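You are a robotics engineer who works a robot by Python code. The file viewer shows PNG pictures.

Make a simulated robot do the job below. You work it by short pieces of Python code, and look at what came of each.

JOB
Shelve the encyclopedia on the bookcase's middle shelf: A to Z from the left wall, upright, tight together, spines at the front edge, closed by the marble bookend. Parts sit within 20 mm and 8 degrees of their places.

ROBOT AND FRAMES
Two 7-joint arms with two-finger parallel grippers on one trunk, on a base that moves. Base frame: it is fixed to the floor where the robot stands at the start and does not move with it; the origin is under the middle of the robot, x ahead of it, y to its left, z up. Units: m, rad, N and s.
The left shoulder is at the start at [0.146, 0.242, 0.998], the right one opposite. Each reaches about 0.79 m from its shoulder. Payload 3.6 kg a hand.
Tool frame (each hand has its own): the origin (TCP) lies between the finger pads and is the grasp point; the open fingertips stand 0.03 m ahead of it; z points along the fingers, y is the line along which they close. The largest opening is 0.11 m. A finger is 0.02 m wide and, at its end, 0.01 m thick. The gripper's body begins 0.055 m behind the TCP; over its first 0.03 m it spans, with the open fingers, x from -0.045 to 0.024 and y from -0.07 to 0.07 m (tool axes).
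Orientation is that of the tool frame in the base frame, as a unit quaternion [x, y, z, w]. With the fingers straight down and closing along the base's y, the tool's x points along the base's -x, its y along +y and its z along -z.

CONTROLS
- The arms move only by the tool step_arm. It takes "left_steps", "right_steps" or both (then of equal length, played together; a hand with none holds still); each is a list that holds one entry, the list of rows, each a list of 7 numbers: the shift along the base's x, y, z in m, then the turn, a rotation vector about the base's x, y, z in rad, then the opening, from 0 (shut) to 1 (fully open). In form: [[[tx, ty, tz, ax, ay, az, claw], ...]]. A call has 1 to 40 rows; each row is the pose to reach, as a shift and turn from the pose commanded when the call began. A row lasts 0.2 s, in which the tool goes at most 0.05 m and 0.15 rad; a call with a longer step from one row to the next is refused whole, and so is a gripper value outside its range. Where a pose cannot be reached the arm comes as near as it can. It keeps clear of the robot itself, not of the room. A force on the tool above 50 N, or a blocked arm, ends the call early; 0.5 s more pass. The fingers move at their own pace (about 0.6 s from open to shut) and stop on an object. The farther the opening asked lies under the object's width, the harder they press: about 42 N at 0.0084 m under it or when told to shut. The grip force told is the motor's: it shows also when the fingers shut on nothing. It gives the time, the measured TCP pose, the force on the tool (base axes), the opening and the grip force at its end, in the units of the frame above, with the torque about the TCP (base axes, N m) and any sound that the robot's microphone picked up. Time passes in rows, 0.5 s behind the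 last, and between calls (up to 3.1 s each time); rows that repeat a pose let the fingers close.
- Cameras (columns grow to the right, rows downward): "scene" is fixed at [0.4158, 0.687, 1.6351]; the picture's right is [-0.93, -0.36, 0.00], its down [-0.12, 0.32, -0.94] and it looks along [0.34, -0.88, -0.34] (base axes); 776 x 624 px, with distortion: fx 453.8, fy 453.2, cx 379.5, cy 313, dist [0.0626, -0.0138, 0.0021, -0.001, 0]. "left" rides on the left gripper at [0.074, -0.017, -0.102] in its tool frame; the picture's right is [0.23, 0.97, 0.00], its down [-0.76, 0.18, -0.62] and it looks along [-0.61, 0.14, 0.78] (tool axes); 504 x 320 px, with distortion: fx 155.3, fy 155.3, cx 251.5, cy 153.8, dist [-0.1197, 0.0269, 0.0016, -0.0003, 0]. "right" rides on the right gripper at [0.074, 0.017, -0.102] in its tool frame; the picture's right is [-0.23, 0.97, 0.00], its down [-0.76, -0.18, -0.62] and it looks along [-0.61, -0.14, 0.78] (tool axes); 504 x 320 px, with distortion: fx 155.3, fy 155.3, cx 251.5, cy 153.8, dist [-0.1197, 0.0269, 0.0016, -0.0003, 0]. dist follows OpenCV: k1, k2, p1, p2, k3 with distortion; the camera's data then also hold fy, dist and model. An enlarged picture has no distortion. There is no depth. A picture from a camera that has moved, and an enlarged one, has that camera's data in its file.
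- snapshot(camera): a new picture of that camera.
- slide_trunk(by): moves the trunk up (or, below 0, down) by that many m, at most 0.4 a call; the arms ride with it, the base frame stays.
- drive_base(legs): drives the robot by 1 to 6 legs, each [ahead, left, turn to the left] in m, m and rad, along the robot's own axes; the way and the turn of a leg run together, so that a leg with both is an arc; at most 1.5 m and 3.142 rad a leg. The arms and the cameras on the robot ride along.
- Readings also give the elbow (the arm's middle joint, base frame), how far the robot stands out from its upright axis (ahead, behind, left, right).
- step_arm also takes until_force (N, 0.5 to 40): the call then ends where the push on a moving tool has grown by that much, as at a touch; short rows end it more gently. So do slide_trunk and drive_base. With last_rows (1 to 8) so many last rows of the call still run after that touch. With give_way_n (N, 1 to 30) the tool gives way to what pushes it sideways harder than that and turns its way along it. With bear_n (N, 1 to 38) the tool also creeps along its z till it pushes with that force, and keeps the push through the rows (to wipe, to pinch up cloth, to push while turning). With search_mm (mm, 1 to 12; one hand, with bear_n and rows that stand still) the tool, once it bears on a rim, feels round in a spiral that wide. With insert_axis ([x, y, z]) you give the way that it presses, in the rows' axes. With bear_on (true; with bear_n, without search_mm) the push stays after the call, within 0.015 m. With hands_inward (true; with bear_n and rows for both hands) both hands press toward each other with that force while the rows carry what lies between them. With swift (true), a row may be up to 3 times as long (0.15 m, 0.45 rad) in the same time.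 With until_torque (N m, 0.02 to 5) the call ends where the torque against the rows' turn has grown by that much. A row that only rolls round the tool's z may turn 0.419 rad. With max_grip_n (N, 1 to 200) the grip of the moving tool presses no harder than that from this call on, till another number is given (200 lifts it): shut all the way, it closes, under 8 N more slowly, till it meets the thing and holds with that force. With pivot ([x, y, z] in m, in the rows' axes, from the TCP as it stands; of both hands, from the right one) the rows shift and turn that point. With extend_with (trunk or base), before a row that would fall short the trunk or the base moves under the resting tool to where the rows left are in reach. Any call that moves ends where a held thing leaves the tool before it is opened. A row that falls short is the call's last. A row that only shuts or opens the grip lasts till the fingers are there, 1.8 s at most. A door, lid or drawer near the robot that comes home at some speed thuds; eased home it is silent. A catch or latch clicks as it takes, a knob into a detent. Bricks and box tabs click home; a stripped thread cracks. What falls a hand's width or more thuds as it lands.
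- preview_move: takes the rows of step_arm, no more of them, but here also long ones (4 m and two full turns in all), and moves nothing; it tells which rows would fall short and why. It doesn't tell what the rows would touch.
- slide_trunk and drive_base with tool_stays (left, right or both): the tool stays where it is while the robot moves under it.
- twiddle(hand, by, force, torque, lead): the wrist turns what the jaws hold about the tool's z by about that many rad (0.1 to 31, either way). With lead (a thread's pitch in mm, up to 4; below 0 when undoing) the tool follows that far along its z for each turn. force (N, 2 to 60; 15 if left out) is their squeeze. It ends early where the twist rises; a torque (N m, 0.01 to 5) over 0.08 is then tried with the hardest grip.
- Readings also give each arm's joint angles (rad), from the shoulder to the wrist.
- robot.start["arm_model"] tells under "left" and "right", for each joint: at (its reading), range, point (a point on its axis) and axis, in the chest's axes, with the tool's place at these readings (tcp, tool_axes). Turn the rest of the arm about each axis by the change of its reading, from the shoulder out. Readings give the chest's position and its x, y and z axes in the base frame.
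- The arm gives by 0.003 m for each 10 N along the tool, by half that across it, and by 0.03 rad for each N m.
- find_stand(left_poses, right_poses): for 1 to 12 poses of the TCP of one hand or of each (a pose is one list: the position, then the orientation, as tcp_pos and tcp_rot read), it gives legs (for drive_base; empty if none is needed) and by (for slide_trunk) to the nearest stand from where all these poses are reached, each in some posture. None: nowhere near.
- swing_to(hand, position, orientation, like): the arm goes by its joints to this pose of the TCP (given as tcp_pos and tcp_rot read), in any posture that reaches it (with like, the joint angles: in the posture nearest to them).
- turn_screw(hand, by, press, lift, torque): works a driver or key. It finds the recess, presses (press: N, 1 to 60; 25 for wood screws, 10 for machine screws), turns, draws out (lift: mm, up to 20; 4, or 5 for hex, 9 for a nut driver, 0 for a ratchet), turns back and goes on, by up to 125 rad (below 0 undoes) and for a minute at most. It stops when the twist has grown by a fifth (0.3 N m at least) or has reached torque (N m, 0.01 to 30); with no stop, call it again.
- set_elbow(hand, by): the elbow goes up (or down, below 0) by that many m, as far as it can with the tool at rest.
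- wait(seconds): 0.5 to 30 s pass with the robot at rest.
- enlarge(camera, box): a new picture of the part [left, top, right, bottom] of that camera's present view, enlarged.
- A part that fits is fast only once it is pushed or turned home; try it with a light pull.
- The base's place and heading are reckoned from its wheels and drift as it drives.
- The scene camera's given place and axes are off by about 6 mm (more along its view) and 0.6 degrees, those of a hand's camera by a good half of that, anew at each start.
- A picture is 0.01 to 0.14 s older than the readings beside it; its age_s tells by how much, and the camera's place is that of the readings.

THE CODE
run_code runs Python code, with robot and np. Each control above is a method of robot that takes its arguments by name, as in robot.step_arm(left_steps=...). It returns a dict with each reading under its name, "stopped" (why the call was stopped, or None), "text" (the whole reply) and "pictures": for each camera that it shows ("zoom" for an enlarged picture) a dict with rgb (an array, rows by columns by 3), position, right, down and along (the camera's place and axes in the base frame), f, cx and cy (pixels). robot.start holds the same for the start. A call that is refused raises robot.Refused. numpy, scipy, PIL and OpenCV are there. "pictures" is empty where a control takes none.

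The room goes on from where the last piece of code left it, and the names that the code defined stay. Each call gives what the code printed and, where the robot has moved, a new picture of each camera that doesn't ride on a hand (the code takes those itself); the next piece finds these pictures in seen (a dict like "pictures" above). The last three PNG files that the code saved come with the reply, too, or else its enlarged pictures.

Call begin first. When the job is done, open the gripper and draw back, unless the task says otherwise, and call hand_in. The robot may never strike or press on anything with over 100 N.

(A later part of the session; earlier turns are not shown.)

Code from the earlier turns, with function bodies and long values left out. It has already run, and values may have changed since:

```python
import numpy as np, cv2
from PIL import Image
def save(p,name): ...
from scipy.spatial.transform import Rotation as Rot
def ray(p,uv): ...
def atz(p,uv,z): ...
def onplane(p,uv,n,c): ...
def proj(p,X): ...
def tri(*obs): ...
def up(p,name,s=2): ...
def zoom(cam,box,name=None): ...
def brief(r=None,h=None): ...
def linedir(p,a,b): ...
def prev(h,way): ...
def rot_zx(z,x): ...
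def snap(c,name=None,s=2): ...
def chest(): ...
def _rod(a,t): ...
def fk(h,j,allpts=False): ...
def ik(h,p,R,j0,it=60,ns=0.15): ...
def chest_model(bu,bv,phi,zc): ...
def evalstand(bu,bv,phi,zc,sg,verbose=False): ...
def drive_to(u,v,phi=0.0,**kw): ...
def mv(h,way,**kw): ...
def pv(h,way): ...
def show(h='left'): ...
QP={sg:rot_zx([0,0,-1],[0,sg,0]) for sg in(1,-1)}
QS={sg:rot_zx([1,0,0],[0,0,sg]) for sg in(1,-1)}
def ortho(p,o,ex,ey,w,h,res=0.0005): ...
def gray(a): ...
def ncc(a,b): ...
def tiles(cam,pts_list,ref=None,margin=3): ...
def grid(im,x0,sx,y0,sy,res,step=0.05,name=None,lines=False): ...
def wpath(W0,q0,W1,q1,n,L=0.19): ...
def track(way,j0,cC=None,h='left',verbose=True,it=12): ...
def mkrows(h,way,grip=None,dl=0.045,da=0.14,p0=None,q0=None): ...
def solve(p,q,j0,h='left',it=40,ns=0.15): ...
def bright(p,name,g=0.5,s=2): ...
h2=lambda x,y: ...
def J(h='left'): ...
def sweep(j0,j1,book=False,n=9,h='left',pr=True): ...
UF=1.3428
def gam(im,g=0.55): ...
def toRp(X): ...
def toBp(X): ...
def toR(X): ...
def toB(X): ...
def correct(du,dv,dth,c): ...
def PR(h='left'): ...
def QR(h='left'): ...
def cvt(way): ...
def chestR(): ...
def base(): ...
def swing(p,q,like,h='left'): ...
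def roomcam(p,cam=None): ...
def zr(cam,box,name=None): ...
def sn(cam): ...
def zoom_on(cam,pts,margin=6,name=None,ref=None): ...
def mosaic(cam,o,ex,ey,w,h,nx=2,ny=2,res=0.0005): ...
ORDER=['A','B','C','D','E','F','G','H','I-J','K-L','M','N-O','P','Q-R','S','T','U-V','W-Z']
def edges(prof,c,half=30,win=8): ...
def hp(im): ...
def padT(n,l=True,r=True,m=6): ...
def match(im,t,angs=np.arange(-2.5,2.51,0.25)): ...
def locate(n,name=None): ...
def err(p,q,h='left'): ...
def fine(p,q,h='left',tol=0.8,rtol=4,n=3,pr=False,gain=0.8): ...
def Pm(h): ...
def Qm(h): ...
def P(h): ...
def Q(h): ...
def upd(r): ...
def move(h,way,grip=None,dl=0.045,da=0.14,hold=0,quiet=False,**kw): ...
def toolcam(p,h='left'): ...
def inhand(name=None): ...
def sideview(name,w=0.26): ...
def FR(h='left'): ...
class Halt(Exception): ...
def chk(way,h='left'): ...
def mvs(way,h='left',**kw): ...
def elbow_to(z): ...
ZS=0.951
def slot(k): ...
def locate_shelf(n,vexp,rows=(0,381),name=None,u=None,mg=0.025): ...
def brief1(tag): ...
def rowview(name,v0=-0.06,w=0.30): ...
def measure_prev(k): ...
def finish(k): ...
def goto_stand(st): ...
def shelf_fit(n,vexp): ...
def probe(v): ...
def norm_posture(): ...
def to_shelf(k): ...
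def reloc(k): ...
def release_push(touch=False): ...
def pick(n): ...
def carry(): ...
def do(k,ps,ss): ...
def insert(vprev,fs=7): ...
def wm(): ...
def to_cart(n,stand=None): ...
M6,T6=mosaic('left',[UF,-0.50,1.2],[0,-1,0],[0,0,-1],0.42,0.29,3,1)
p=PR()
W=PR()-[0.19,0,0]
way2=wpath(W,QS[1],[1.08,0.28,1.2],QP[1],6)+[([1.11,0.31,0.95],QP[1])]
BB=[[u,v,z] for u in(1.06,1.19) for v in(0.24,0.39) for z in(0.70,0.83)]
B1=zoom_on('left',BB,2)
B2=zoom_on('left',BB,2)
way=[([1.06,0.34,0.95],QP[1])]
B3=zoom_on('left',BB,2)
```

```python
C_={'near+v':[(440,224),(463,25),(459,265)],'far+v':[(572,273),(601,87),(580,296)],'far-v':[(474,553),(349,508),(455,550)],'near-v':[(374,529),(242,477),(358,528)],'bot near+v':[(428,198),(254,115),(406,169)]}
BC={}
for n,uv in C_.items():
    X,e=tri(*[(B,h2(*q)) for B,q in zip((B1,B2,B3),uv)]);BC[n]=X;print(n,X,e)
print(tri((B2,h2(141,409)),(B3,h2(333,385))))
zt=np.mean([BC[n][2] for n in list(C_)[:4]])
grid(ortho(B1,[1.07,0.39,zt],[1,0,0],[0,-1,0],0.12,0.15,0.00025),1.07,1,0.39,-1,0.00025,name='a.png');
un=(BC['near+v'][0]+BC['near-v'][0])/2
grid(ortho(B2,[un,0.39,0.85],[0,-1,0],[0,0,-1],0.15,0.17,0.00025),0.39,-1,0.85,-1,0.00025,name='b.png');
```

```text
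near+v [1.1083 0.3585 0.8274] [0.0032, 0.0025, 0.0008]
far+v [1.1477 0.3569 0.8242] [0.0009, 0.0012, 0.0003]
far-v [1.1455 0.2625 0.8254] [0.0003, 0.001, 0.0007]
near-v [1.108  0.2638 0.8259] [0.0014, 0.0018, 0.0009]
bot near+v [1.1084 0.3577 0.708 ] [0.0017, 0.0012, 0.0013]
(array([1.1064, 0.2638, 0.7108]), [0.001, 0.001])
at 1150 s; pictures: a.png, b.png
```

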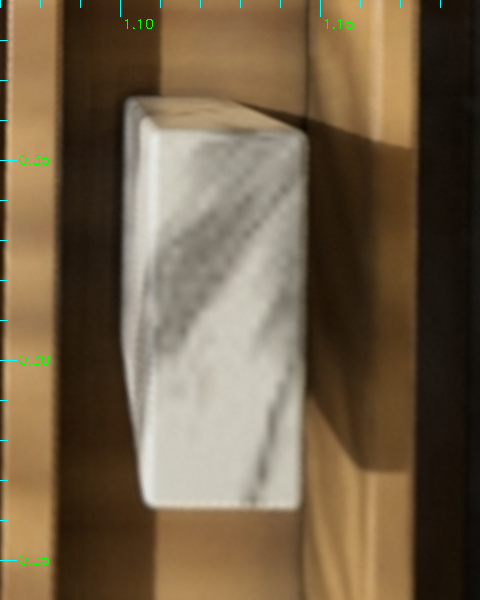

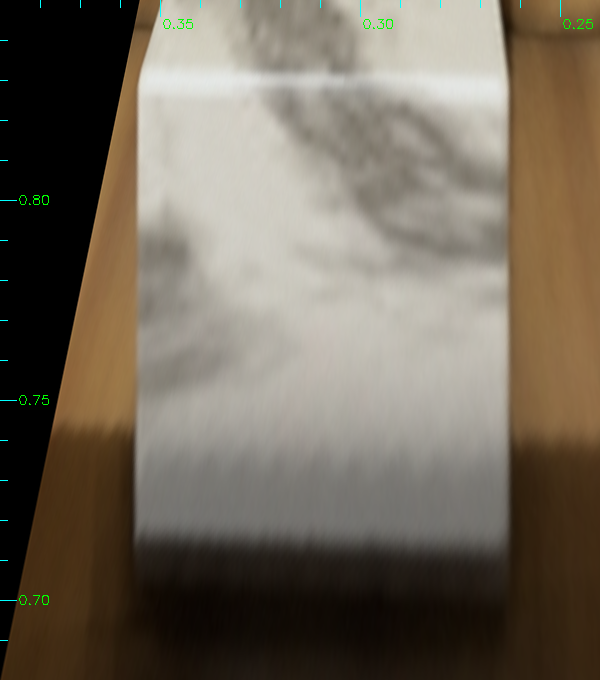

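```python
al=np.radians(55);sa,ca=np.sin(al),np.cos(al)
QBp=Rot.from_euler('z',-0.01)*rot_zx([0,sa,-ca],[0,ca,sa]);QBs=rot_zx([sa,0,-ca],[ca,0,sa])
pb=np.array([1.1258,0.263+0.025,0.703+0.10]);GB=0.054/0.11
way=[([1.10,0.29,0.96],QP[1],GB),(pb+[0,0,0.13],QBp),(pb+[0,0,0.06],QBp)]
print(pv('left',way+[(pb,QBp),(pb+[0,0,0.2],QBp),([1.15,0.1,1.08],QBs)]))
chk(way+[(pb,QBp),(pb+[0,0,0.2],QBp)]);mvs(way,hold=2,max_grip_n=200);show()
B4=zr('left',[170,40,340,190]);up(B4,'a.png')
zoom('scene',[255,350,385,470],'b.png');
```

```text
left hand would fall short: row 7, 11, 12, 13, 14, 15 (row 7: joint 1 at its end (1 is at the shoulder); short by 0.006 m and 0.0 rad; another posture of the arm reaches the last pose; with extend_with the robot looks for a place from which the rows are in reach)
Traceback (most recent call last):
  File "code70", line 7, in <module>
    chk(way+[(pb,QBp),(pb+[0,0,0.2],QBp)]);mvs(way,hold=2,max_grip_n=200);show()
    ~~~^^^^^^^^^^^^^^^^^^^^^^^^^^^^^^^^^^^
  File "code40", line 5, in chk
    if not t.startswith('every row'): raise Halt(t)
                                      ^^^^^^^^^^^^^
Halt: left hand would fall short: row 7 (row 7: joint 1 at its end (1 is at the shoulder); short by 0.006 m and 0.0 rad; another posture of the arm reaches the last pose; with extend_with the robot looks for a place from which the rows are in reach)
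at 1150 s; pictures: scene
```

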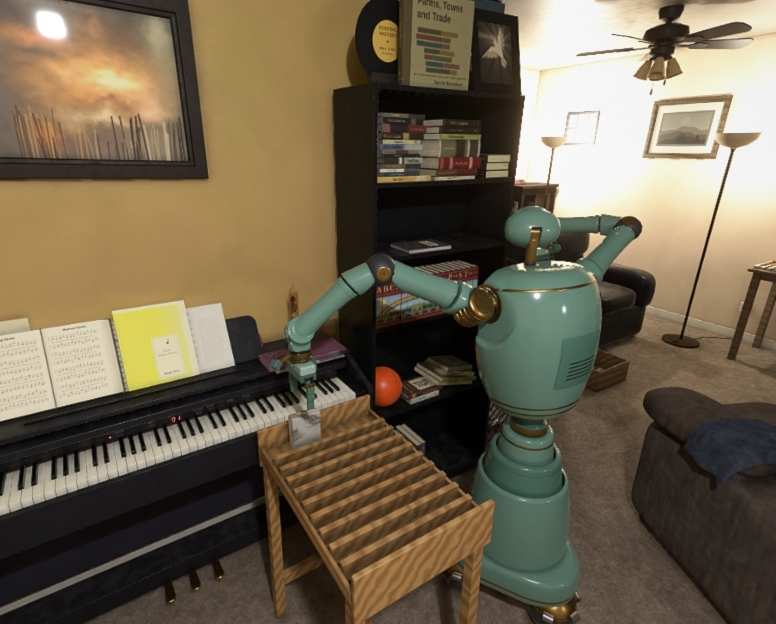

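```python
W=np.array([1.05,0.125,1.16])
way=[([1.06,0.30,1.01],QP[1],GB)]+wpath([1.06,0.30,1.2],QP[1],W,QS[1],6)
chk(way);mvs(way,max_grip_n=200);show()
goto_stand((0.71,-0.385));norm_posture();show()
way=[([1.13,0.25,1.03],QBp),(pb+[0,0,0.13],QBp),(pb+[0,0,0.06],QBp)]
print(pv('left',way+[(pb,QBp),(pb+[0,0,0.2],QBp),([1.17,0.1,1.08],QBs)]))
```

```text
t=1154.5 left p=[1.2399 0.1243 1.1602] x=[-0. -0.  1.] z=[1.    0.002 0.   ] F=[ 0.1 -0.  -0.1] T=[-0.04 -0.03 -0.02] gap=0.0543 gf=0.1 j=[0.963, 2.077, -1.175, 2.203, -0.899, -0.539, -0.239] el=[0.79 0.14 1.28]
 base [ 0.7129 -0.381  -0.0008]
t=1157.4 left p=[1.1558 0.1277 1.1622] x=[0. 0. 1.] z=[1.    0.005 0.   ] F=[-0.2 -0.   0.4] T=[0.   0.   0.02] gap=0.0543 gf=0.1 j=[1.478, 2.018, -1.491, 2.203, -0.63, -0.305, -0.768] el=[0.69 0.16 1.21]
every row is in reach
at 1157 s; pictures: scene
```

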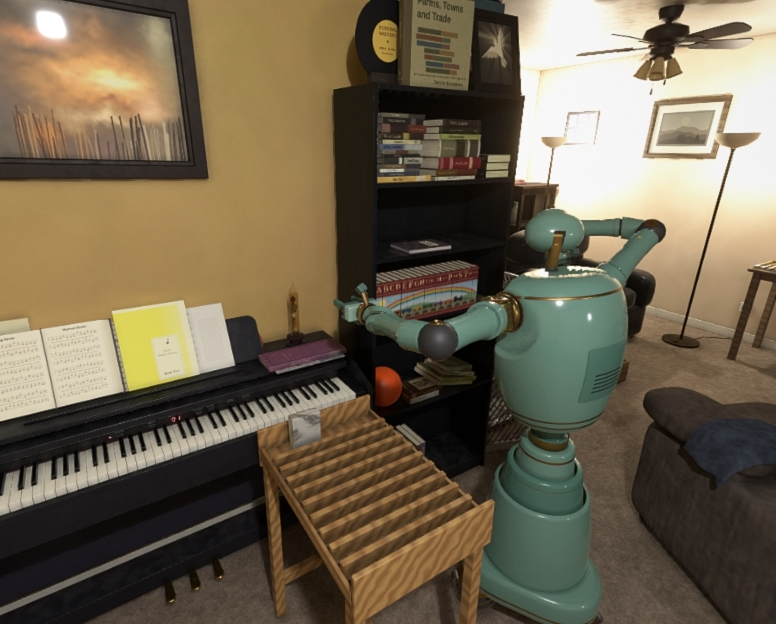

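```python
mvs([([1.13,0.25,1.03],QBp),(pb+[0,0.02,0.11],QBp)],hold=2);show()
pts=[[u,v,zt] for u in(1.08,1.18) for v in(0.25,0.38)]
B4=zoom_on('left',pts,3)
grid(ortho(B4,[1.07,0.39,zt],[1,0,0],[0,-1,0],0.12,0.15,0.00025),1.07,1,0.39,-1,0.00025,name='a.png');
B5=sn('left');up(B5,'b.png');print(B4['position'])
```

```text
t=1161.0 left p=[1.1252 0.3079 0.9124] x=[0.006 0.574 0.819] z=[ 0.008  0.819 -0.574] F=[-1.   0.5  0.2] T=[0.03 0.03 0.02] gap=0.0543 gf=0.1 j=[0.899, 1.375, -1.121, 1.513, 1.023, -1.754, -0.661] el=[0.86 0.17 1.13]
[1.1066 0.2664 1.0299]
at 1161 s; pictures: scene, a.png, b.png
```

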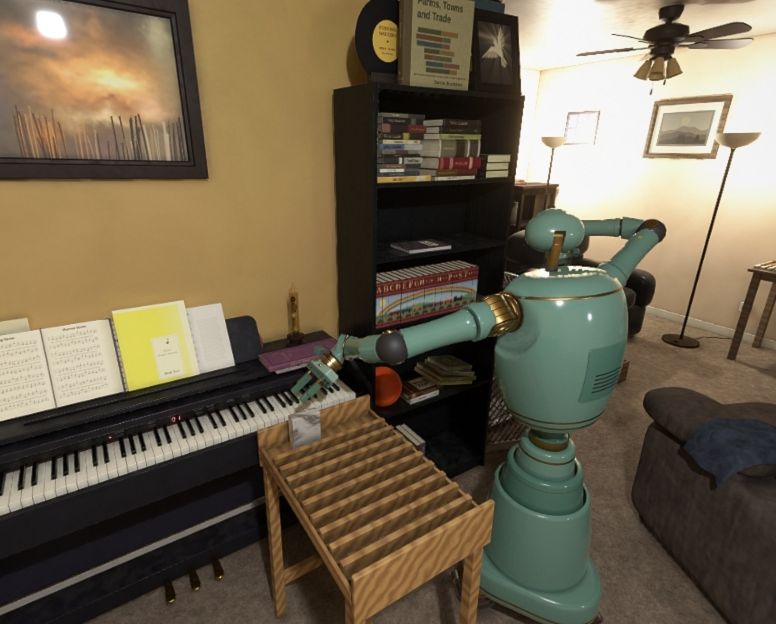

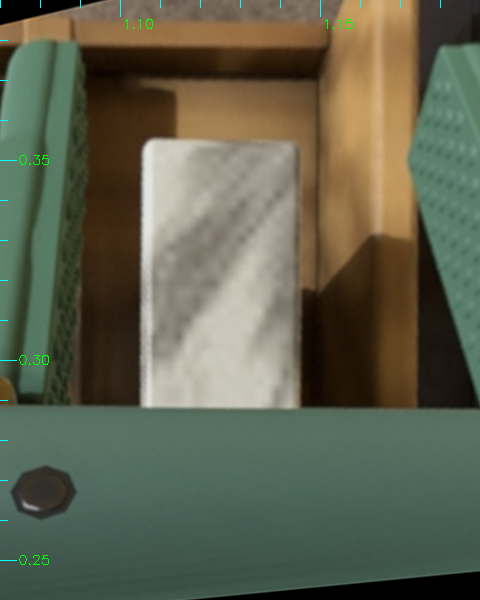

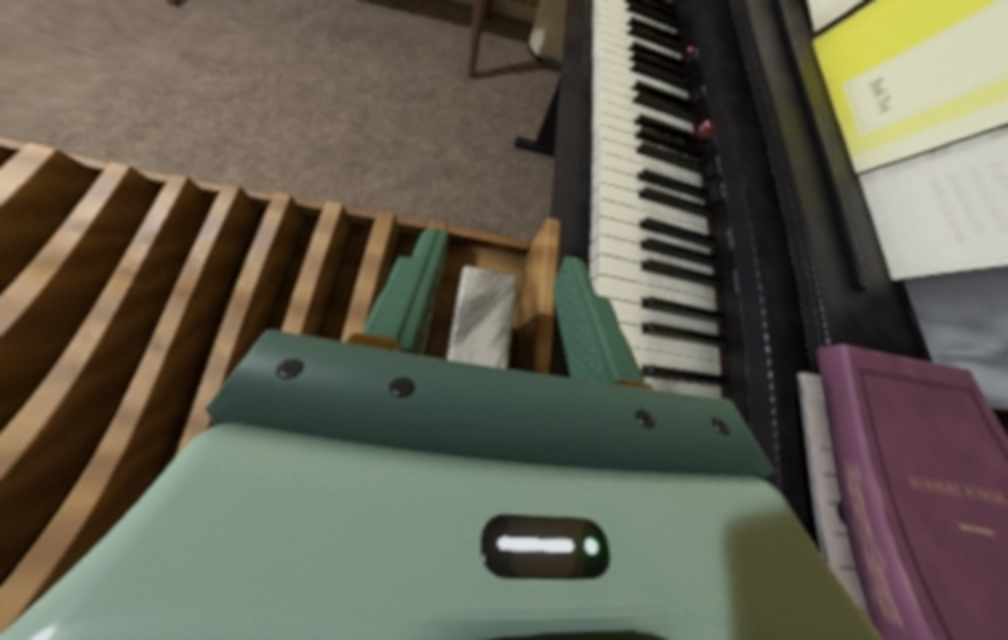

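```python
QBp=Rot.from_euler('z',-0.002)*rot_zx([0,sa,-ca],[0,ca,sa]);pb=np.array([1.125,0.2855,0.803])
mvs([(pb+[0,0,0.06],QBp)],dl=0.02,hold=2);show()
mvs([(pb,QBp)],dl=0.004,until_force=5);show()
mvs([(None,None,0.0)],hold=3,max_grip_n=200);show()
G0=zoom('scene',[270,375,350,455],'a.png')
mvs([(pb+[0,0,0.015],QBp)],dl=0.003,hold=4);show()
G1=zoom('scene',[270,375,350,455],'b.png')
```

```text
t=1162.2 left p=[1.1246 0.2854 0.8625] x=[0.001 0.573 0.819] z=[ 0.001  0.819 -0.573] F=[ 0.6  0.3 -0.2] T=[ 0.    0.01 -0.01] gap=0.0543 gf=0.2 j=[0.913, 1.3, -1.248, 1.484, 0.988, -1.742, -0.541] el=[0.88 0.16 1.11]
t=1165.6 left p=[1.1253 0.2857 0.8028] x=[0.001 0.573 0.819] z=[ 0.001  0.819 -0.573] F=[0.6 0.1 0.1] T=[ 0.01 -0.01  0.03] gap=0.0543 gf=0.0 j=[0.852, 1.178, -1.281, 1.309, 0.881, -1.609, -0.534] el=[0.89 0.14 1.08]
t=1166.8 left p=[1.126  0.2858 0.8029] x=[0.001 0.573 0.82 ] z=[ 0.001  0.82  -0.573] F=[3.1 1.1 1.2] T=[-0.01 -0.03 -0.16] gap=0.04 gf=41.5 j=[0.852, 1.178, -1.279, 1.307, 0.88, -1.607, -0.534] el=[0.89 0.13 1.08]
t=1169.7 left p=[1.1247 0.2855 0.8179] x=[0.001 0.574 0.819] z=[ 0.001  0.819 -0.574] F=[  1.    0.4 -11.7] T=[-0.27 -0.01 -0.01] gap=0.04 gf=42.0 j=[0.857, 1.216, -1.264, 1.37, 0.908, -1.651, -0.525] el=[0.89 0.14 1.08]
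at 1170 s; pictures: scene, a.png, b.png
```

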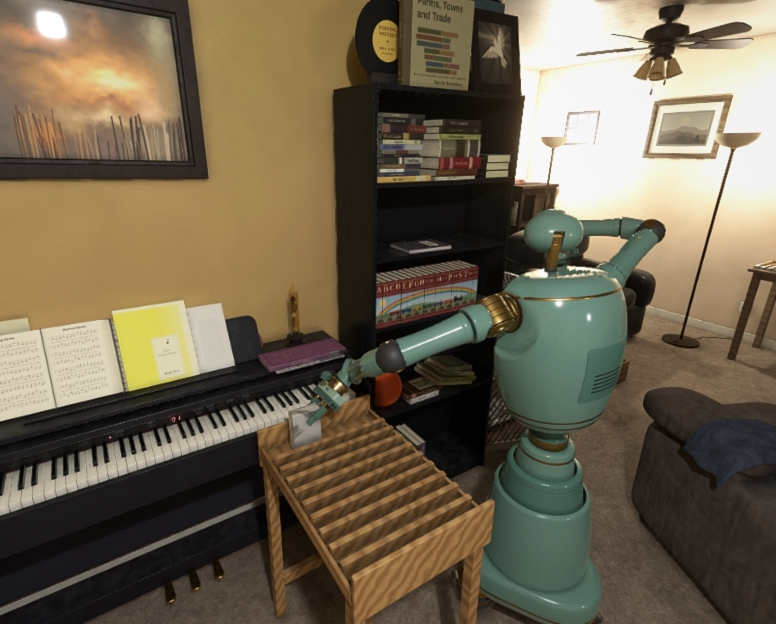

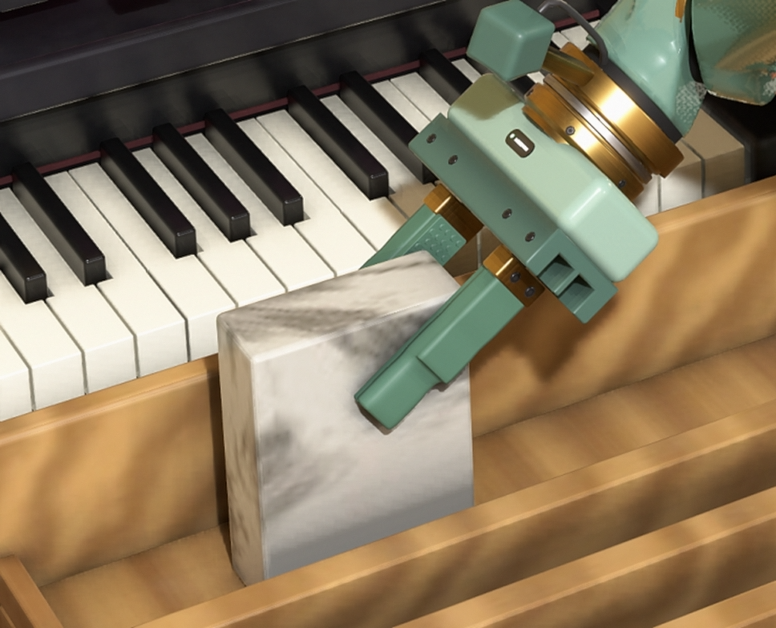

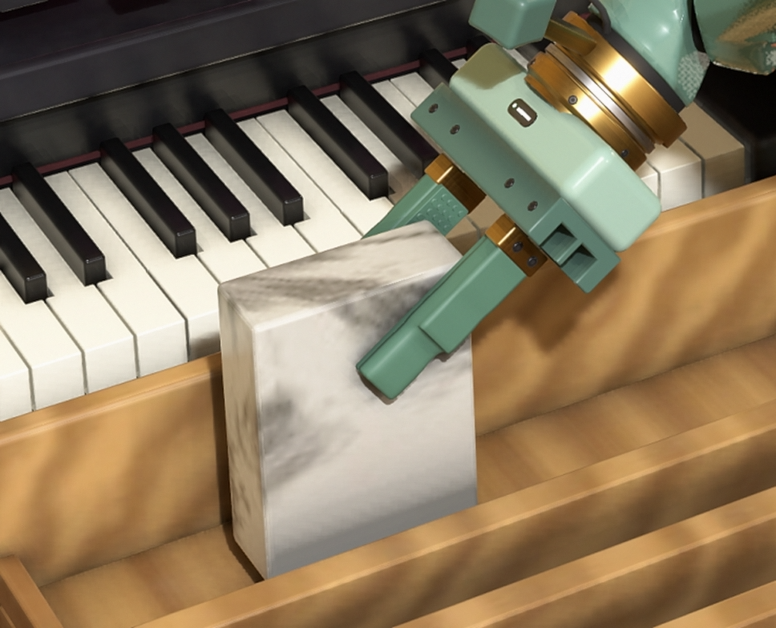

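```python
way=[(pb+[0,0,0.06],QBp,None,0.012),(pb+[0,0,0.22],QBp),([1.2,0.12,1.09],QBs)]
chk(way);mvs(way,dl=0.025,da=0.08,hold=2);show()
sc=roomcam(snap('scene'))
zoom_on('scene',[PR()+[a,0,b] for a in(-.1,.12) for b in(0.08,-.15)],5,'a.png')
goto_stand((0.62,-0.73));show()
print(pv('left',[([1.19,-0.69,1.075],QBs),([1.35,-0.685,1.05],QBs)]))
```

```text
t=1176.5 left p=[1.2003 0.1201 1.0903] x=[ 0.575 -0.001  0.818] z=[ 0.818  0.001 -0.575] F=[ -0.6   0.  -12.8] T=[-0.01  0.29  0.02] gap=0.04 gf=41.4 j=[1.108, 1.782, -1.004, 2.019, 1.438, -0.689, -2.466] el=[0.77 0.17 1.22]
 base [ 0.6176 -0.7385 -0.0028]
t=1179.4 left p=[ 1.1076 -0.2303  1.0908] x=[0.574 0.003 0.819] z=[ 0.819 -0.003 -0.574] F=[ -0.1   0.  -12. ] T=[-0.01  0.29 -0.01] gap=0.04 gf=42.1 j=[1.108, 1.787, -1.009, 2.019, 1.438, -0.672, -2.47] el=[ 0.67 -0.18  1.22]
every row is in reach
at 1179 s; pictures: scene, a.png
```

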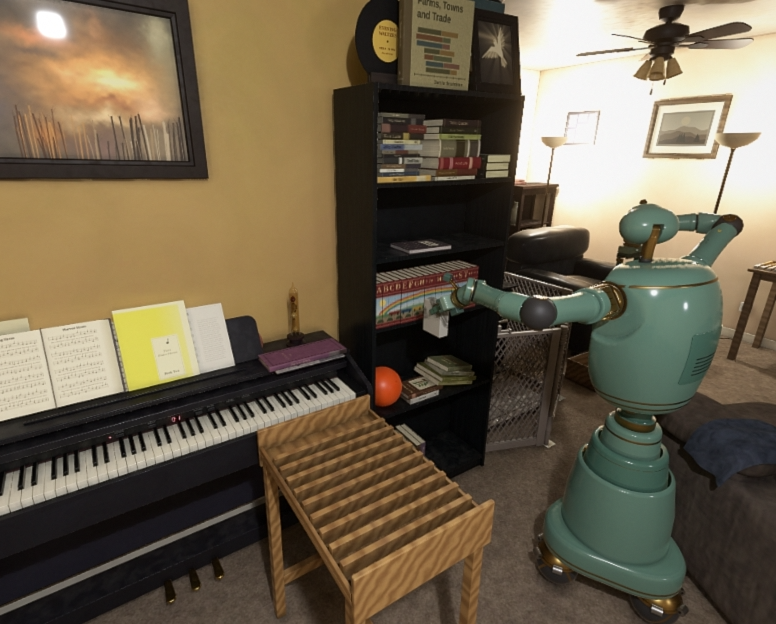

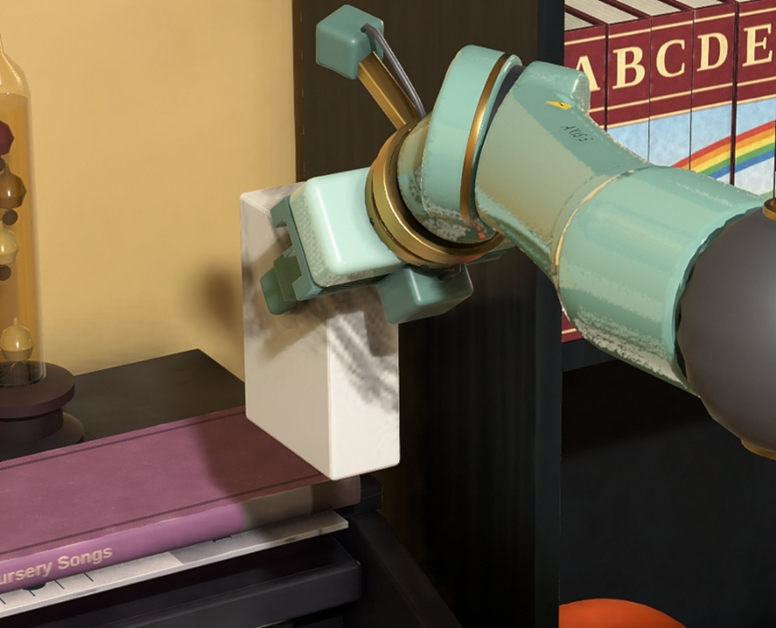

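```python
mvs([([1.19,-0.69,1.08],QBs)],dl=0.03,hold=2);show()
M7,T7=mosaic('left',[UF,-0.50,1.16],[0,-1,0],[0,0,-1],0.36,0.25,3,1)
grid(gam(M7,0.6),-0.50,-1,1.16,-1,0.0005,name='a.png')
for i in(15,16,17): print(np.round(locate_shelf(ORDER[i],slot(i),(120,381)),4))
```

```text
t=1183.2 left p=[ 1.189  -0.6898  1.0794] x=[0.575 0.001 0.818] z=[ 0.818  0.    -0.575] F=[  1.    0.  -12.1] T=[ 0.01  0.31 -0.01] gap=0.04 gf=41.8 j=[1.405, 0.328, -1.206, 1.916, 1.121, -2.112, -1.162] el=[ 0.99 -0.42  1.1 ]
[ 0.8604 -0.5718  1.0437 -0.317 ]
[ 0.8869 -0.6028  1.0441 -0.2882]
[ 0.7001 -0.6344  1.0433 -0.2402]
at 1183 s; pictures: scene, a.png
```

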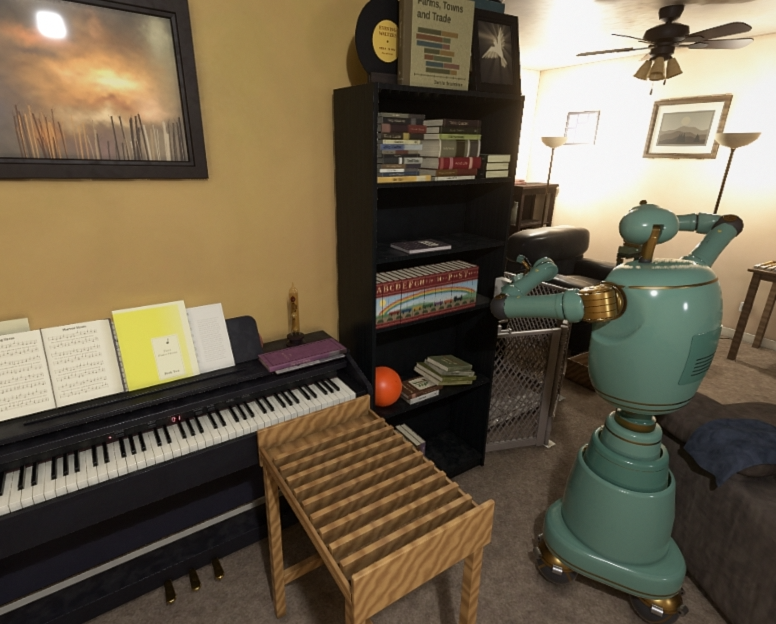

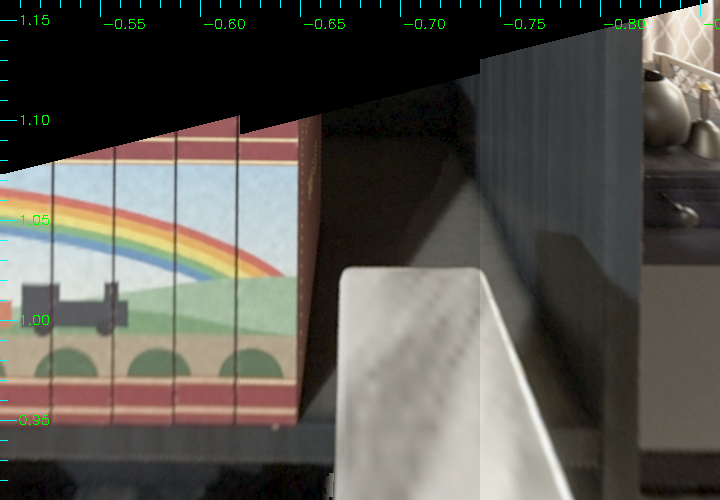

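```python
correct(0.0022,0.008,0,[UF,-0.65])
vb=-0.687;ub_=UF-0.018+0.025
mvs([([1.24,vb,1.062],QBs)],dl=0.02,hold=2);show()
mvs([([ub_,vb,1.062],QBs)],dl=0.005,until_force=5);show()
r=mv('left',[([ub_,vb,1.043],QBs)],dl=0.0007,until_force=10);show()
upd(robot.wait(seconds=0.6));show()
M7,T7=mosaic('left',[UF,-0.58,1.16],[0,-1,0],[0,0,-1],0.24,0.25,1,1)
up(sn('left'),'a.png');zoom('scene',[440,245,540,330],'b.png');
```

```text
t=1184.4 left p=[ 1.24   -0.6872  1.0619] x=[0.573 0.    0.82 ] z=[ 0.82   0.    -0.573] F=[  0.3   0.7 -11.8] T=[0.01 0.27 0.02] gap=0.04 gf=41.9 j=[1.417, 0.295, -1.241, 1.71, 0.977, -1.864, -1.333] el=[ 0.99 -0.43  1.1 ]
t=1189.4 left p=[ 1.3501 -0.6877  1.0617] x=[0.573 0.    0.82 ] z=[ 0.82   0.    -0.573] F=[ -0.7   0.2 -12.4] T=[-0.02  0.3   0.01] gap=0.04 gf=42.7 j=[1.524, 0.131, -1.258, 1.131, 0.869, -1.403, -1.702] el=[ 1.01 -0.48  1.13]
STOPPED: stopped in row 18 (left hand): the force on the tool changed by as much as was asked; the commanded pose now lies on the row's line, as far along as the tool got
t=1193.4 left p=[ 1.3499 -0.6888  1.0535] x=[0.572 0.    0.82 ] z=[ 0.82   0.    -0.572] F=[ 0.9 -0.  -6.3] T=[0.02 0.22 0.01] gap=0.04 gf=41.9 j=[1.51, 0.131, -1.265, 1.127, 0.848, -1.384, -1.698] el=[ 1.01 -0.48  1.13]
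t=1194.0 left p=[ 1.35   -0.6889  1.0535] x=[0.57  0.001 0.822] z=[ 0.822  0.    -0.57 ] F=[ 0.3  1.2 -6.3] T=[-0.01  0.22 -0.01] gap=0.04 gf=42.2 j=[1.51, 0.131, -1.265, 1.127, 0.85, -1.386, -1.698] el=[ 1.01 -0.48  1.13]
at 1194 s; pictures: scene, a.png, b.png
```

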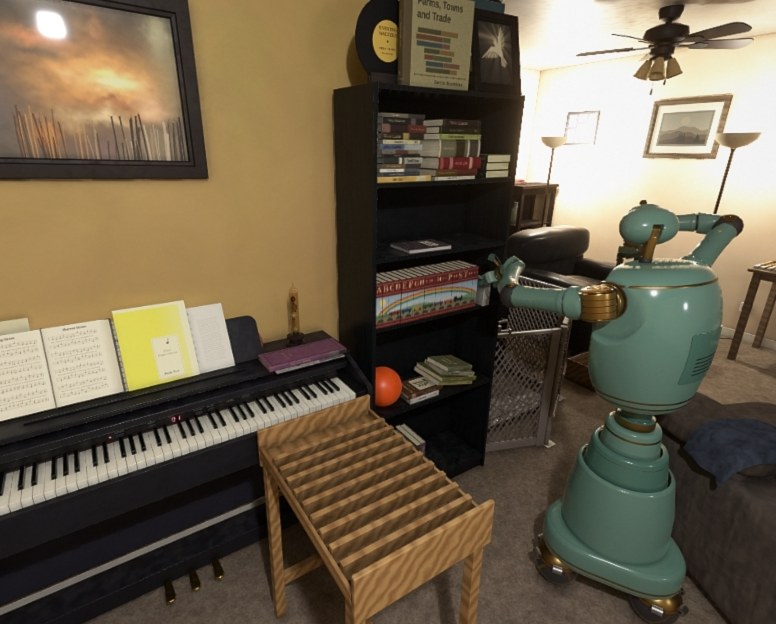

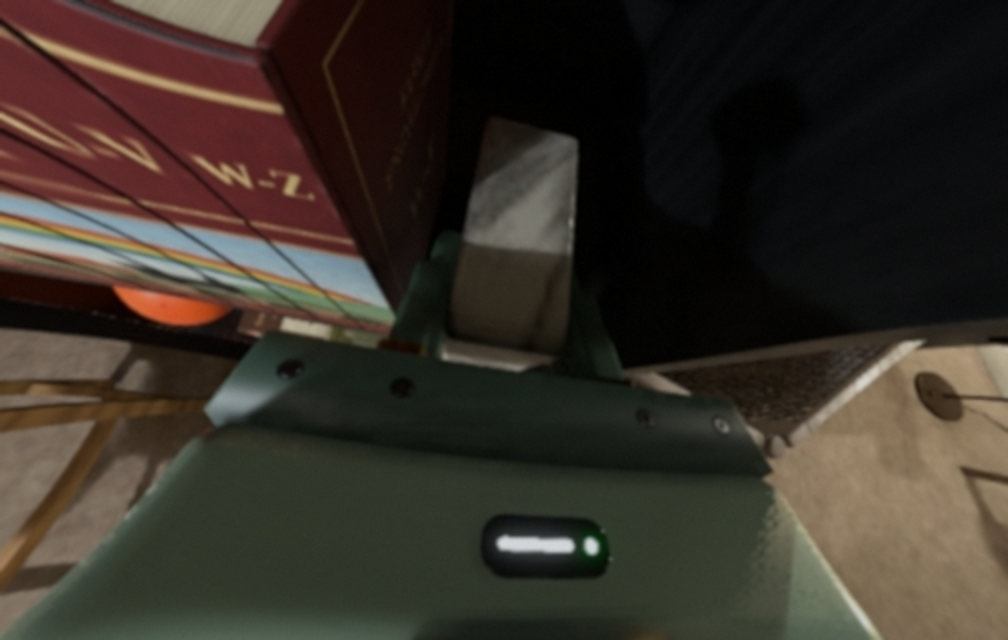

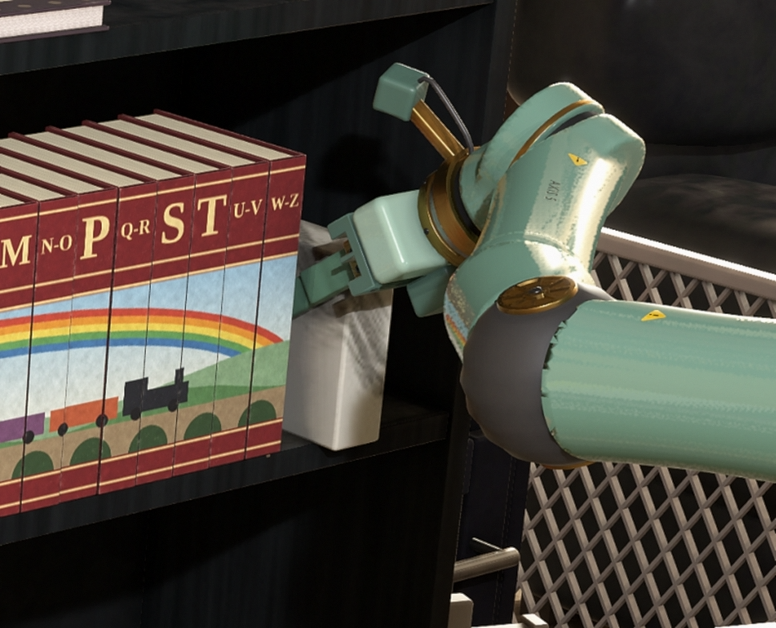

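```python
p=PR()
mvs([(p-[0,0,0.001],None)],hold=3);show()
mvs([(None,None,0.048/0.11)],hold=3);show()
p=PR()
mvs([([1.26,p[1],p[2]+0.003],QBs)],dl=0.005,until_force=5);show()
way=[([1.22,-0.685,1.05],QS[1],0.9)];chk(way+[([1.31,-0.688,0.995],QS[1]),([1.31,-0.66,0.995],QS[1])]);mvs(way,hold=3);show()
M8,T8=mosaic('left',[UF-0.018,-0.58,1.16],[0,-1,0],[0,0,-1],0.24,0.25,2,1)
grid(gam(M8,0.7),-0.58,-1,1.16,-1,0.0005,name='a.png');
zoom('scene',[440,245,540,330],'b.png');
```

```text
t=1194.8 left p=[ 1.35   -0.6889  1.0529] x=[0.57  0.001 0.822] z=[ 0.822  0.    -0.57 ] F=[ 0.7  1.3 -4.3] T=[0.03 0.19 0.03] gap=0.04 gf=41.7 j=[1.51, 0.131, -1.265, 1.127, 0.848, -1.384, -1.698] el=[ 1.01 -0.48  1.13]
t=1197.4 left p=[ 1.3489 -0.6886  1.0531] x=[0.57  0.001 0.822] z=[ 0.822  0.001 -0.57 ] F=[ 0.2  0.3 -0.2] T=[-0.05  0.02 -0.01] gap=0.0481 gf=0.0 j=[1.508, 0.136, -1.265, 1.134, 0.85, -1.388, -1.696] el=[ 1.01 -0.48  1.13]
t=1201.4 left p=[ 1.2598 -0.6885  1.0558] x=[ 0.574 -0.001  0.819] z=[ 0.819  0.    -0.574] F=[ 0.2 -0.3 -0.4] T=[ 0.01  0.04 -0.01] gap=0.0481 gf=0.0 j=[1.419, 0.269, -1.237, 1.609, 0.935, -1.773, -1.412] el=[ 1.   -0.44  1.1 ]
t=1203.1 left p=[ 1.2202 -0.6848  1.0501] x=[ 0.002 -0.001  1.   ] z=[ 1.     0.001 -0.002] F=[0.6 0.2 0.5] T=[-0.    0.02  0.01] gap=0.0987 gf=0.0 j=[1.26, 0.365, -1.475, 1.831, 0.11, -1.73, -1.082] el=[ 0.97 -0.41  1.06]
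at 1203 s; pictures: scene, a.png, b.png
```

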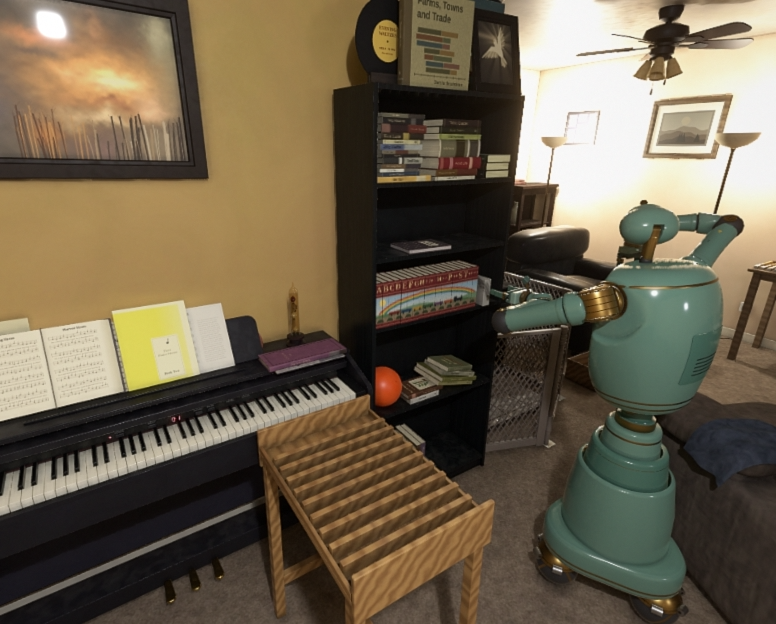

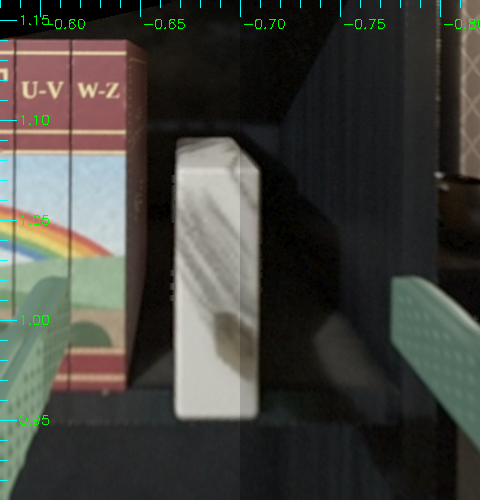

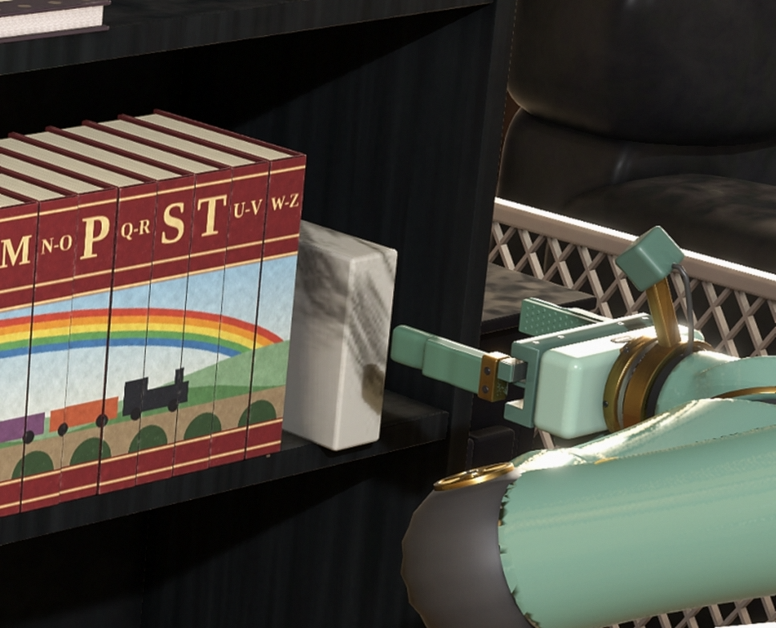

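```python
zg=ZS+0.045;ug=UF-0.0045-0.03
mvs([([1.275,-0.6885,zg],QS[1],0.056/0.11)],hold=3);show()
mvs([([ug,-0.6885,zg],QS[1])],dl=0.004,until_force=4);show()
mvs([(None,None,0.0)],hold=3,max_grip_n=200);show()
p=PR()
r=mv('left',[([p[0],-0.666,p[2]],None)],dl=0.0015,until_force=14);show()
r=mv('left',[([p[0],-0.655,p[2]],None)],dl=0.0005,until_force=8);show()
upd(robot.wait(seconds=0.6));show()
bright(zr('left',[150,10,350,180]),'a.png',0.7)
```

```text
t=1204.2 left p=[ 1.2752 -0.6887  0.9959] x=[0. 0. 1.] z=[ 1.     0.001 -0.   ] F=[ 0.5 -0.3  0.3] T=[ 0.    0.   -0.01] gap=0.0562 gf=0.0 j=[1.283, 0.281, -1.583, 1.503, -0.026, -1.501, -0.97] el=[ 0.98 -0.43  1.05]
t=1206.3 left p=[ 1.3087 -0.688   0.9962] x=[-0.001  0.     1.   ] z=[1.    0.001 0.001] F=[ 0.1 -0.   0.1] T=[-0.02 -0.   -0.02] gap=0.0562 gf=0.1 j=[1.321, 0.234, -1.599, 1.346, -0.052, -1.377, -0.965] el=[ 0.99 -0.45  1.06]
t=1207.5 left p=[ 1.309  -0.6878  0.9962] x=[-0.  0.  1.] z=[1.    0.001 0.   ] F=[-0.6 -0.6 -0.2] T=[ 0.03 -0.09  0.03] gap=0.0398 gf=41.4 j=[1.321, 0.234, -1.599, 1.346, -0.052, -1.377, -0.965] el=[ 0.99 -0.45  1.06]
t=1210.8 left p=[ 1.309  -0.667   0.9963] x=[0.001 0.    1.   ] z=[ 1.    -0.002 -0.001] F=[-2.1 -3.9 -0.8] T=[ 0.04  0.36 -0.21] gap=0.0398 gf=41.6 j=[1.325, 0.298, -1.6, 1.4, -0.059, -1.351, -0.969] el=[ 0.98 -0.43  1.07]
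t=1216.1 left p=[ 1.3078 -0.659   0.9953] x=[0.003 0.    1.   ] z=[ 1.    -0.005 -0.003] F=[ 0.7 -8.3 -0.9] T=[ 0.06  0.18 -0.39] gap=0.0398 gf=41.8 j=[1.326, 0.332, -1.602, 1.426, -0.066, -1.337, -0.97] el=[ 0.98 -0.42  1.06]
t=1216.7 left p=[ 1.3078 -0.659   0.9953] x=[ 0.008 -0.     1.   ] z=[ 1.    -0.013 -0.008] F=[ 0.8 -8.7  0.1] T=[ 0.04  0.16 -0.29] gap=0.0398 gf=42.2 j=[1.326, 0.332, -1.602, 1.426, -0.066, -1.337, -0.97] el=[ 0.98 -0.42  1.06]
at 1217 s; pictures: scene, a.png
```

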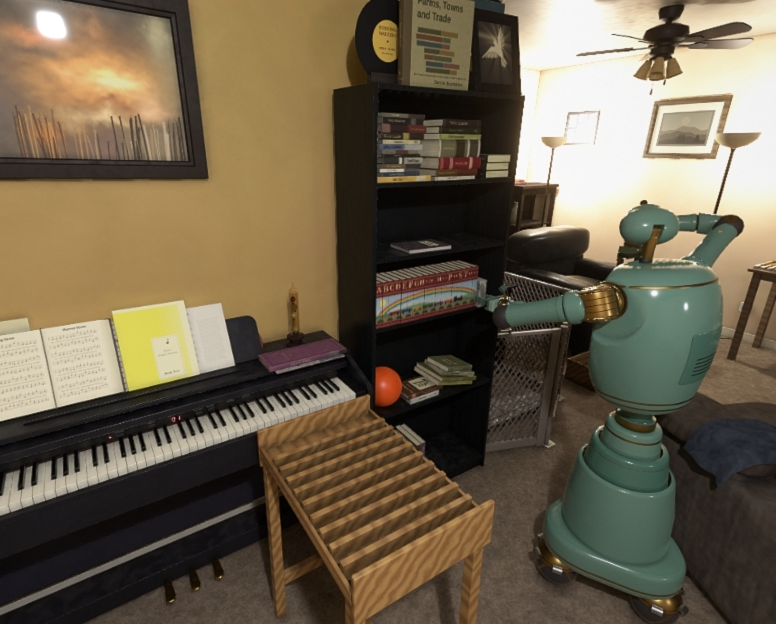

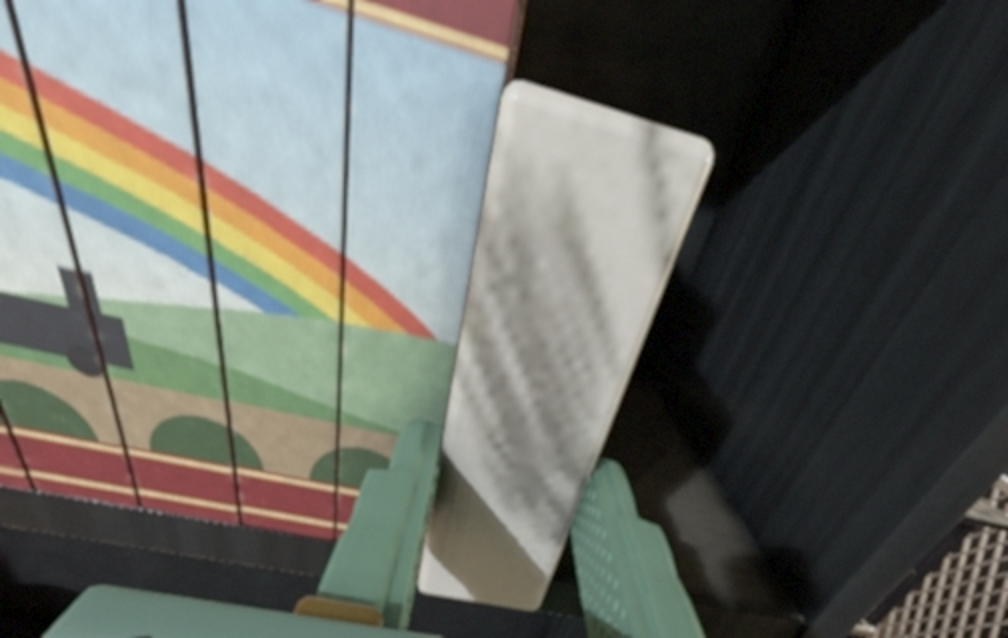

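```python
p=PR()
mvs([(None,None,0.052/0.11)],hold=2)
mvs([([1.262,p[1],p[2]],QS[1])],dl=0.015)
vp=-0.664
mvs([([1.262,vp,ZS+0.035],QS[1],0.0)],hold=3,max_grip_n=25)
mvs([([1.285,vp,ZS+0.035],QS[1],None,0.02),([UF-0.03+0.006,vp,ZS+0.035],QS[1])],dl=0.002,until_force=16);brief1('pushed')
mvs([([1.26,vp,ZS+0.035],QS[1],None,0.025),([1.21,-0.675,1.07],QS[1],0.9)],hold=3,max_grip_n=200)
M8,T8=mosaic('left',[UF,-0.52,1.16],[0,-1,0],[0,0,-1],0.30,0.25,2,1)
grid(gam(M8,0.7),-0.52,-1,1.16,-1,0.0005,name='a.png');
way=[([1.27,-0.675,1.085],rot_zx([1,0,-0.3],[0,0,1]))];chk(way);mvs(way,hold=2);show()
zb=zoom_on('left',[[u,v,ZS+0.125] for u in(1.32,1.47) for v in(-0.61,-0.72)],3)
grid(gam(ortho(zb,[1.47,-0.60,ZS+0.125],[0,-1,0],[-1,0,0],0.12,0.15,0.00025),0.55),-0.60,-1,1.47,-1,0.00025,name='b.png');print(zb['position'])
```

```text
pushed: p=[ 1.3178 -0.6642  0.9866] F=[-5.2 -1.1  3.2] T=[-0.03 -0.02 -0.03]
t=1229.3 left p=[ 1.2702 -0.6747  1.0852] x=[ 0.286 -0.001  0.958] z=[ 0.958  0.002 -0.286] F=[-1.1  0.6 -0.1] T=[ 0.    0.03 -0.02] gap=0.0993 gf=0.0 j=[1.407, 0.342, -1.319, 1.702, 0.548, -1.642, -1.328] el=[ 0.99 -0.42  1.1 ]
[ 1.1934 -0.6594  1.183 ]
at 1229 s; pictures: scene, a.png, b.png
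```

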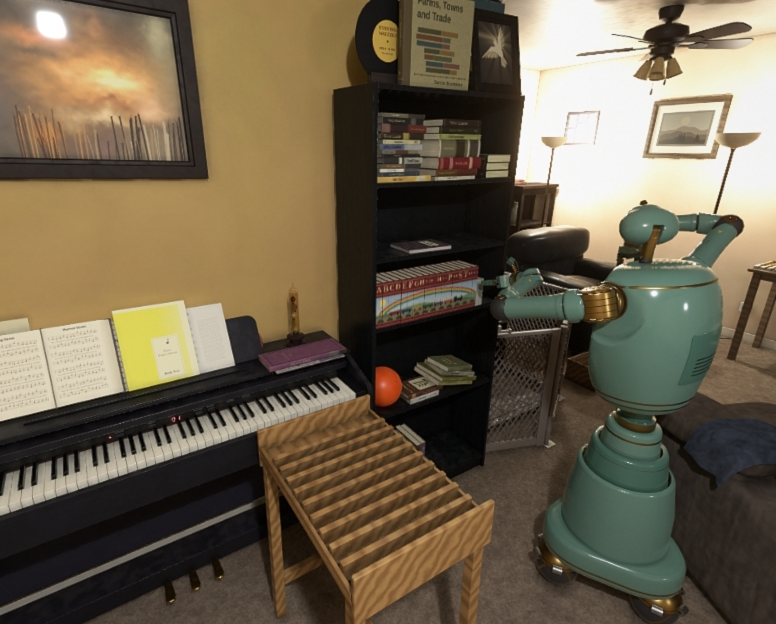

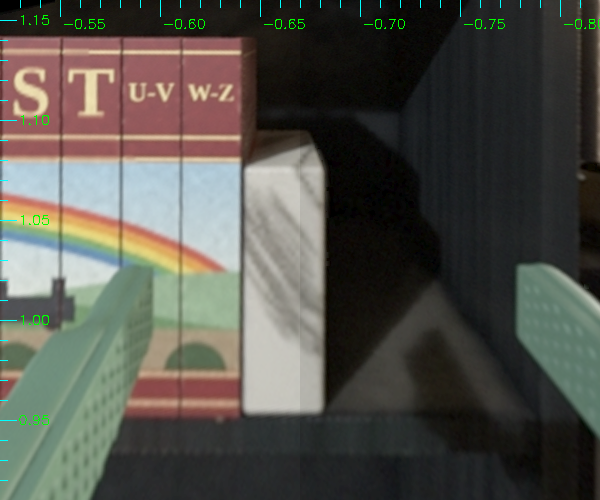

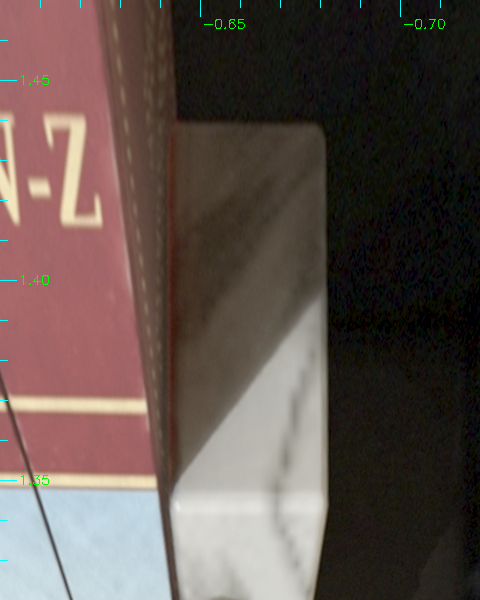

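```python
RES={};strips=[]
for grp in([17,16,15,14],[13,12,11,10,9],[8,7,6,5,4],[3,2,1,0]):
    vc=np.mean([slot(i) for i in grp])-0.017
    way=[([1.20,vc,1.055],QS[1],1.0)];chk(way);mvs(way,hold=3)
    for i in grp:
        s,X,X0=shelf_fit(ORDER[i],slot(i));a=locate_shelf(ORDER[i],slot(i))[3];RES[i]=(s,X,a)
    M,T=mosaic('left',[UF,vc+0.017+0.085,1.16],[0,-1,0],[0,0,-1],0.17,0.24,1,1)
    strips.insert(0,grid(gam(M,0.7),vc+0.017+0.085,-1,1.16,-1,0.0005))
Image.fromarray(np.hstack(strips)).save('a.png')
for i in range(18):
    s,X,a=RES[i];print(f'{ORDER[i]:4s} score {s:.2f} du={1000*(X[0]-UF):5.1f} v={X[1]:.4f} from A={1000*(RES[0][1][1]-X[1]-0.03*i):5.1f} z={X[2]:.4f} lean={a:.1f}')
```

```text
A    score 0.79 du=  4.7 v=-0.1136 from A=  0.0 z=1.0454 lean=-0.2
B    score 0.87 du=  3.5 v=-0.1441 from A=  0.5 z=1.0454 lean=0.0
C    score 0.85 du=  4.5 v=-0.1743 from A=  0.7 z=1.0454 lean=-0.1
D    score 0.84 du=  5.5 v=-0.2046 from A=  1.0 z=1.0452 lean=-0.2
E    score 0.91 du=  2.1 v=-0.2349 from A=  1.3 z=1.0460 lean=0.1
F    score 0.92 du=  0.8 v=-0.2654 from A=  1.8 z=1.0463 lean=0.1
G    score 0.90 du=  0.4 v=-0.2956 from A=  2.0 z=1.0463 lean=-0.0
H    score 0.84 du=  4.3 v=-0.3259 from A=  2.3 z=1.0457 lean=0.2
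I-J  score 0.78 du=  2.0 v=-0.3561 from A=  2.5 z=1.0462 lean=-0.2
K-L  score 0.83 du=  2.0 v=-0.3846 from A=  1.0 z=1.0462 lean=-0.1
M    score 0.90 du=  2.5 v=-0.4141 from A=  0.5 z=1.0454 lean=0.1
N-O  score 0.91 du=  2.0 v=-0.4445 from A=  0.9 z=1.0455 lean=-0.1
P    score 0.88 du=  2.7 v=-0.4747 from A=  1.1 z=1.0452 lean=-0.2
Q-R  score 0.92 du=  1.5 v=-0.5049 from A=  1.3 z=1.0451 lean=-0.1
S    score 0.91 du=  0.9 v=-0.5341 from A=  0.5 z=1.0456 lean=-0.0
T    score 0.87 du=  0.8 v=-0.5644 from A=  0.8 z=1.0456 lean=-0.1
U-V  score 0.90 du=  1.9 v=-0.5946 from A=  1.0 z=1.0453 lean=-0.1
W-Z  score 0.78 du=  1.3 v=-0.6247 from A=  1.1 z=1.0453 lean=-0.4
at 1235 s; pictures: scene, a.png
```

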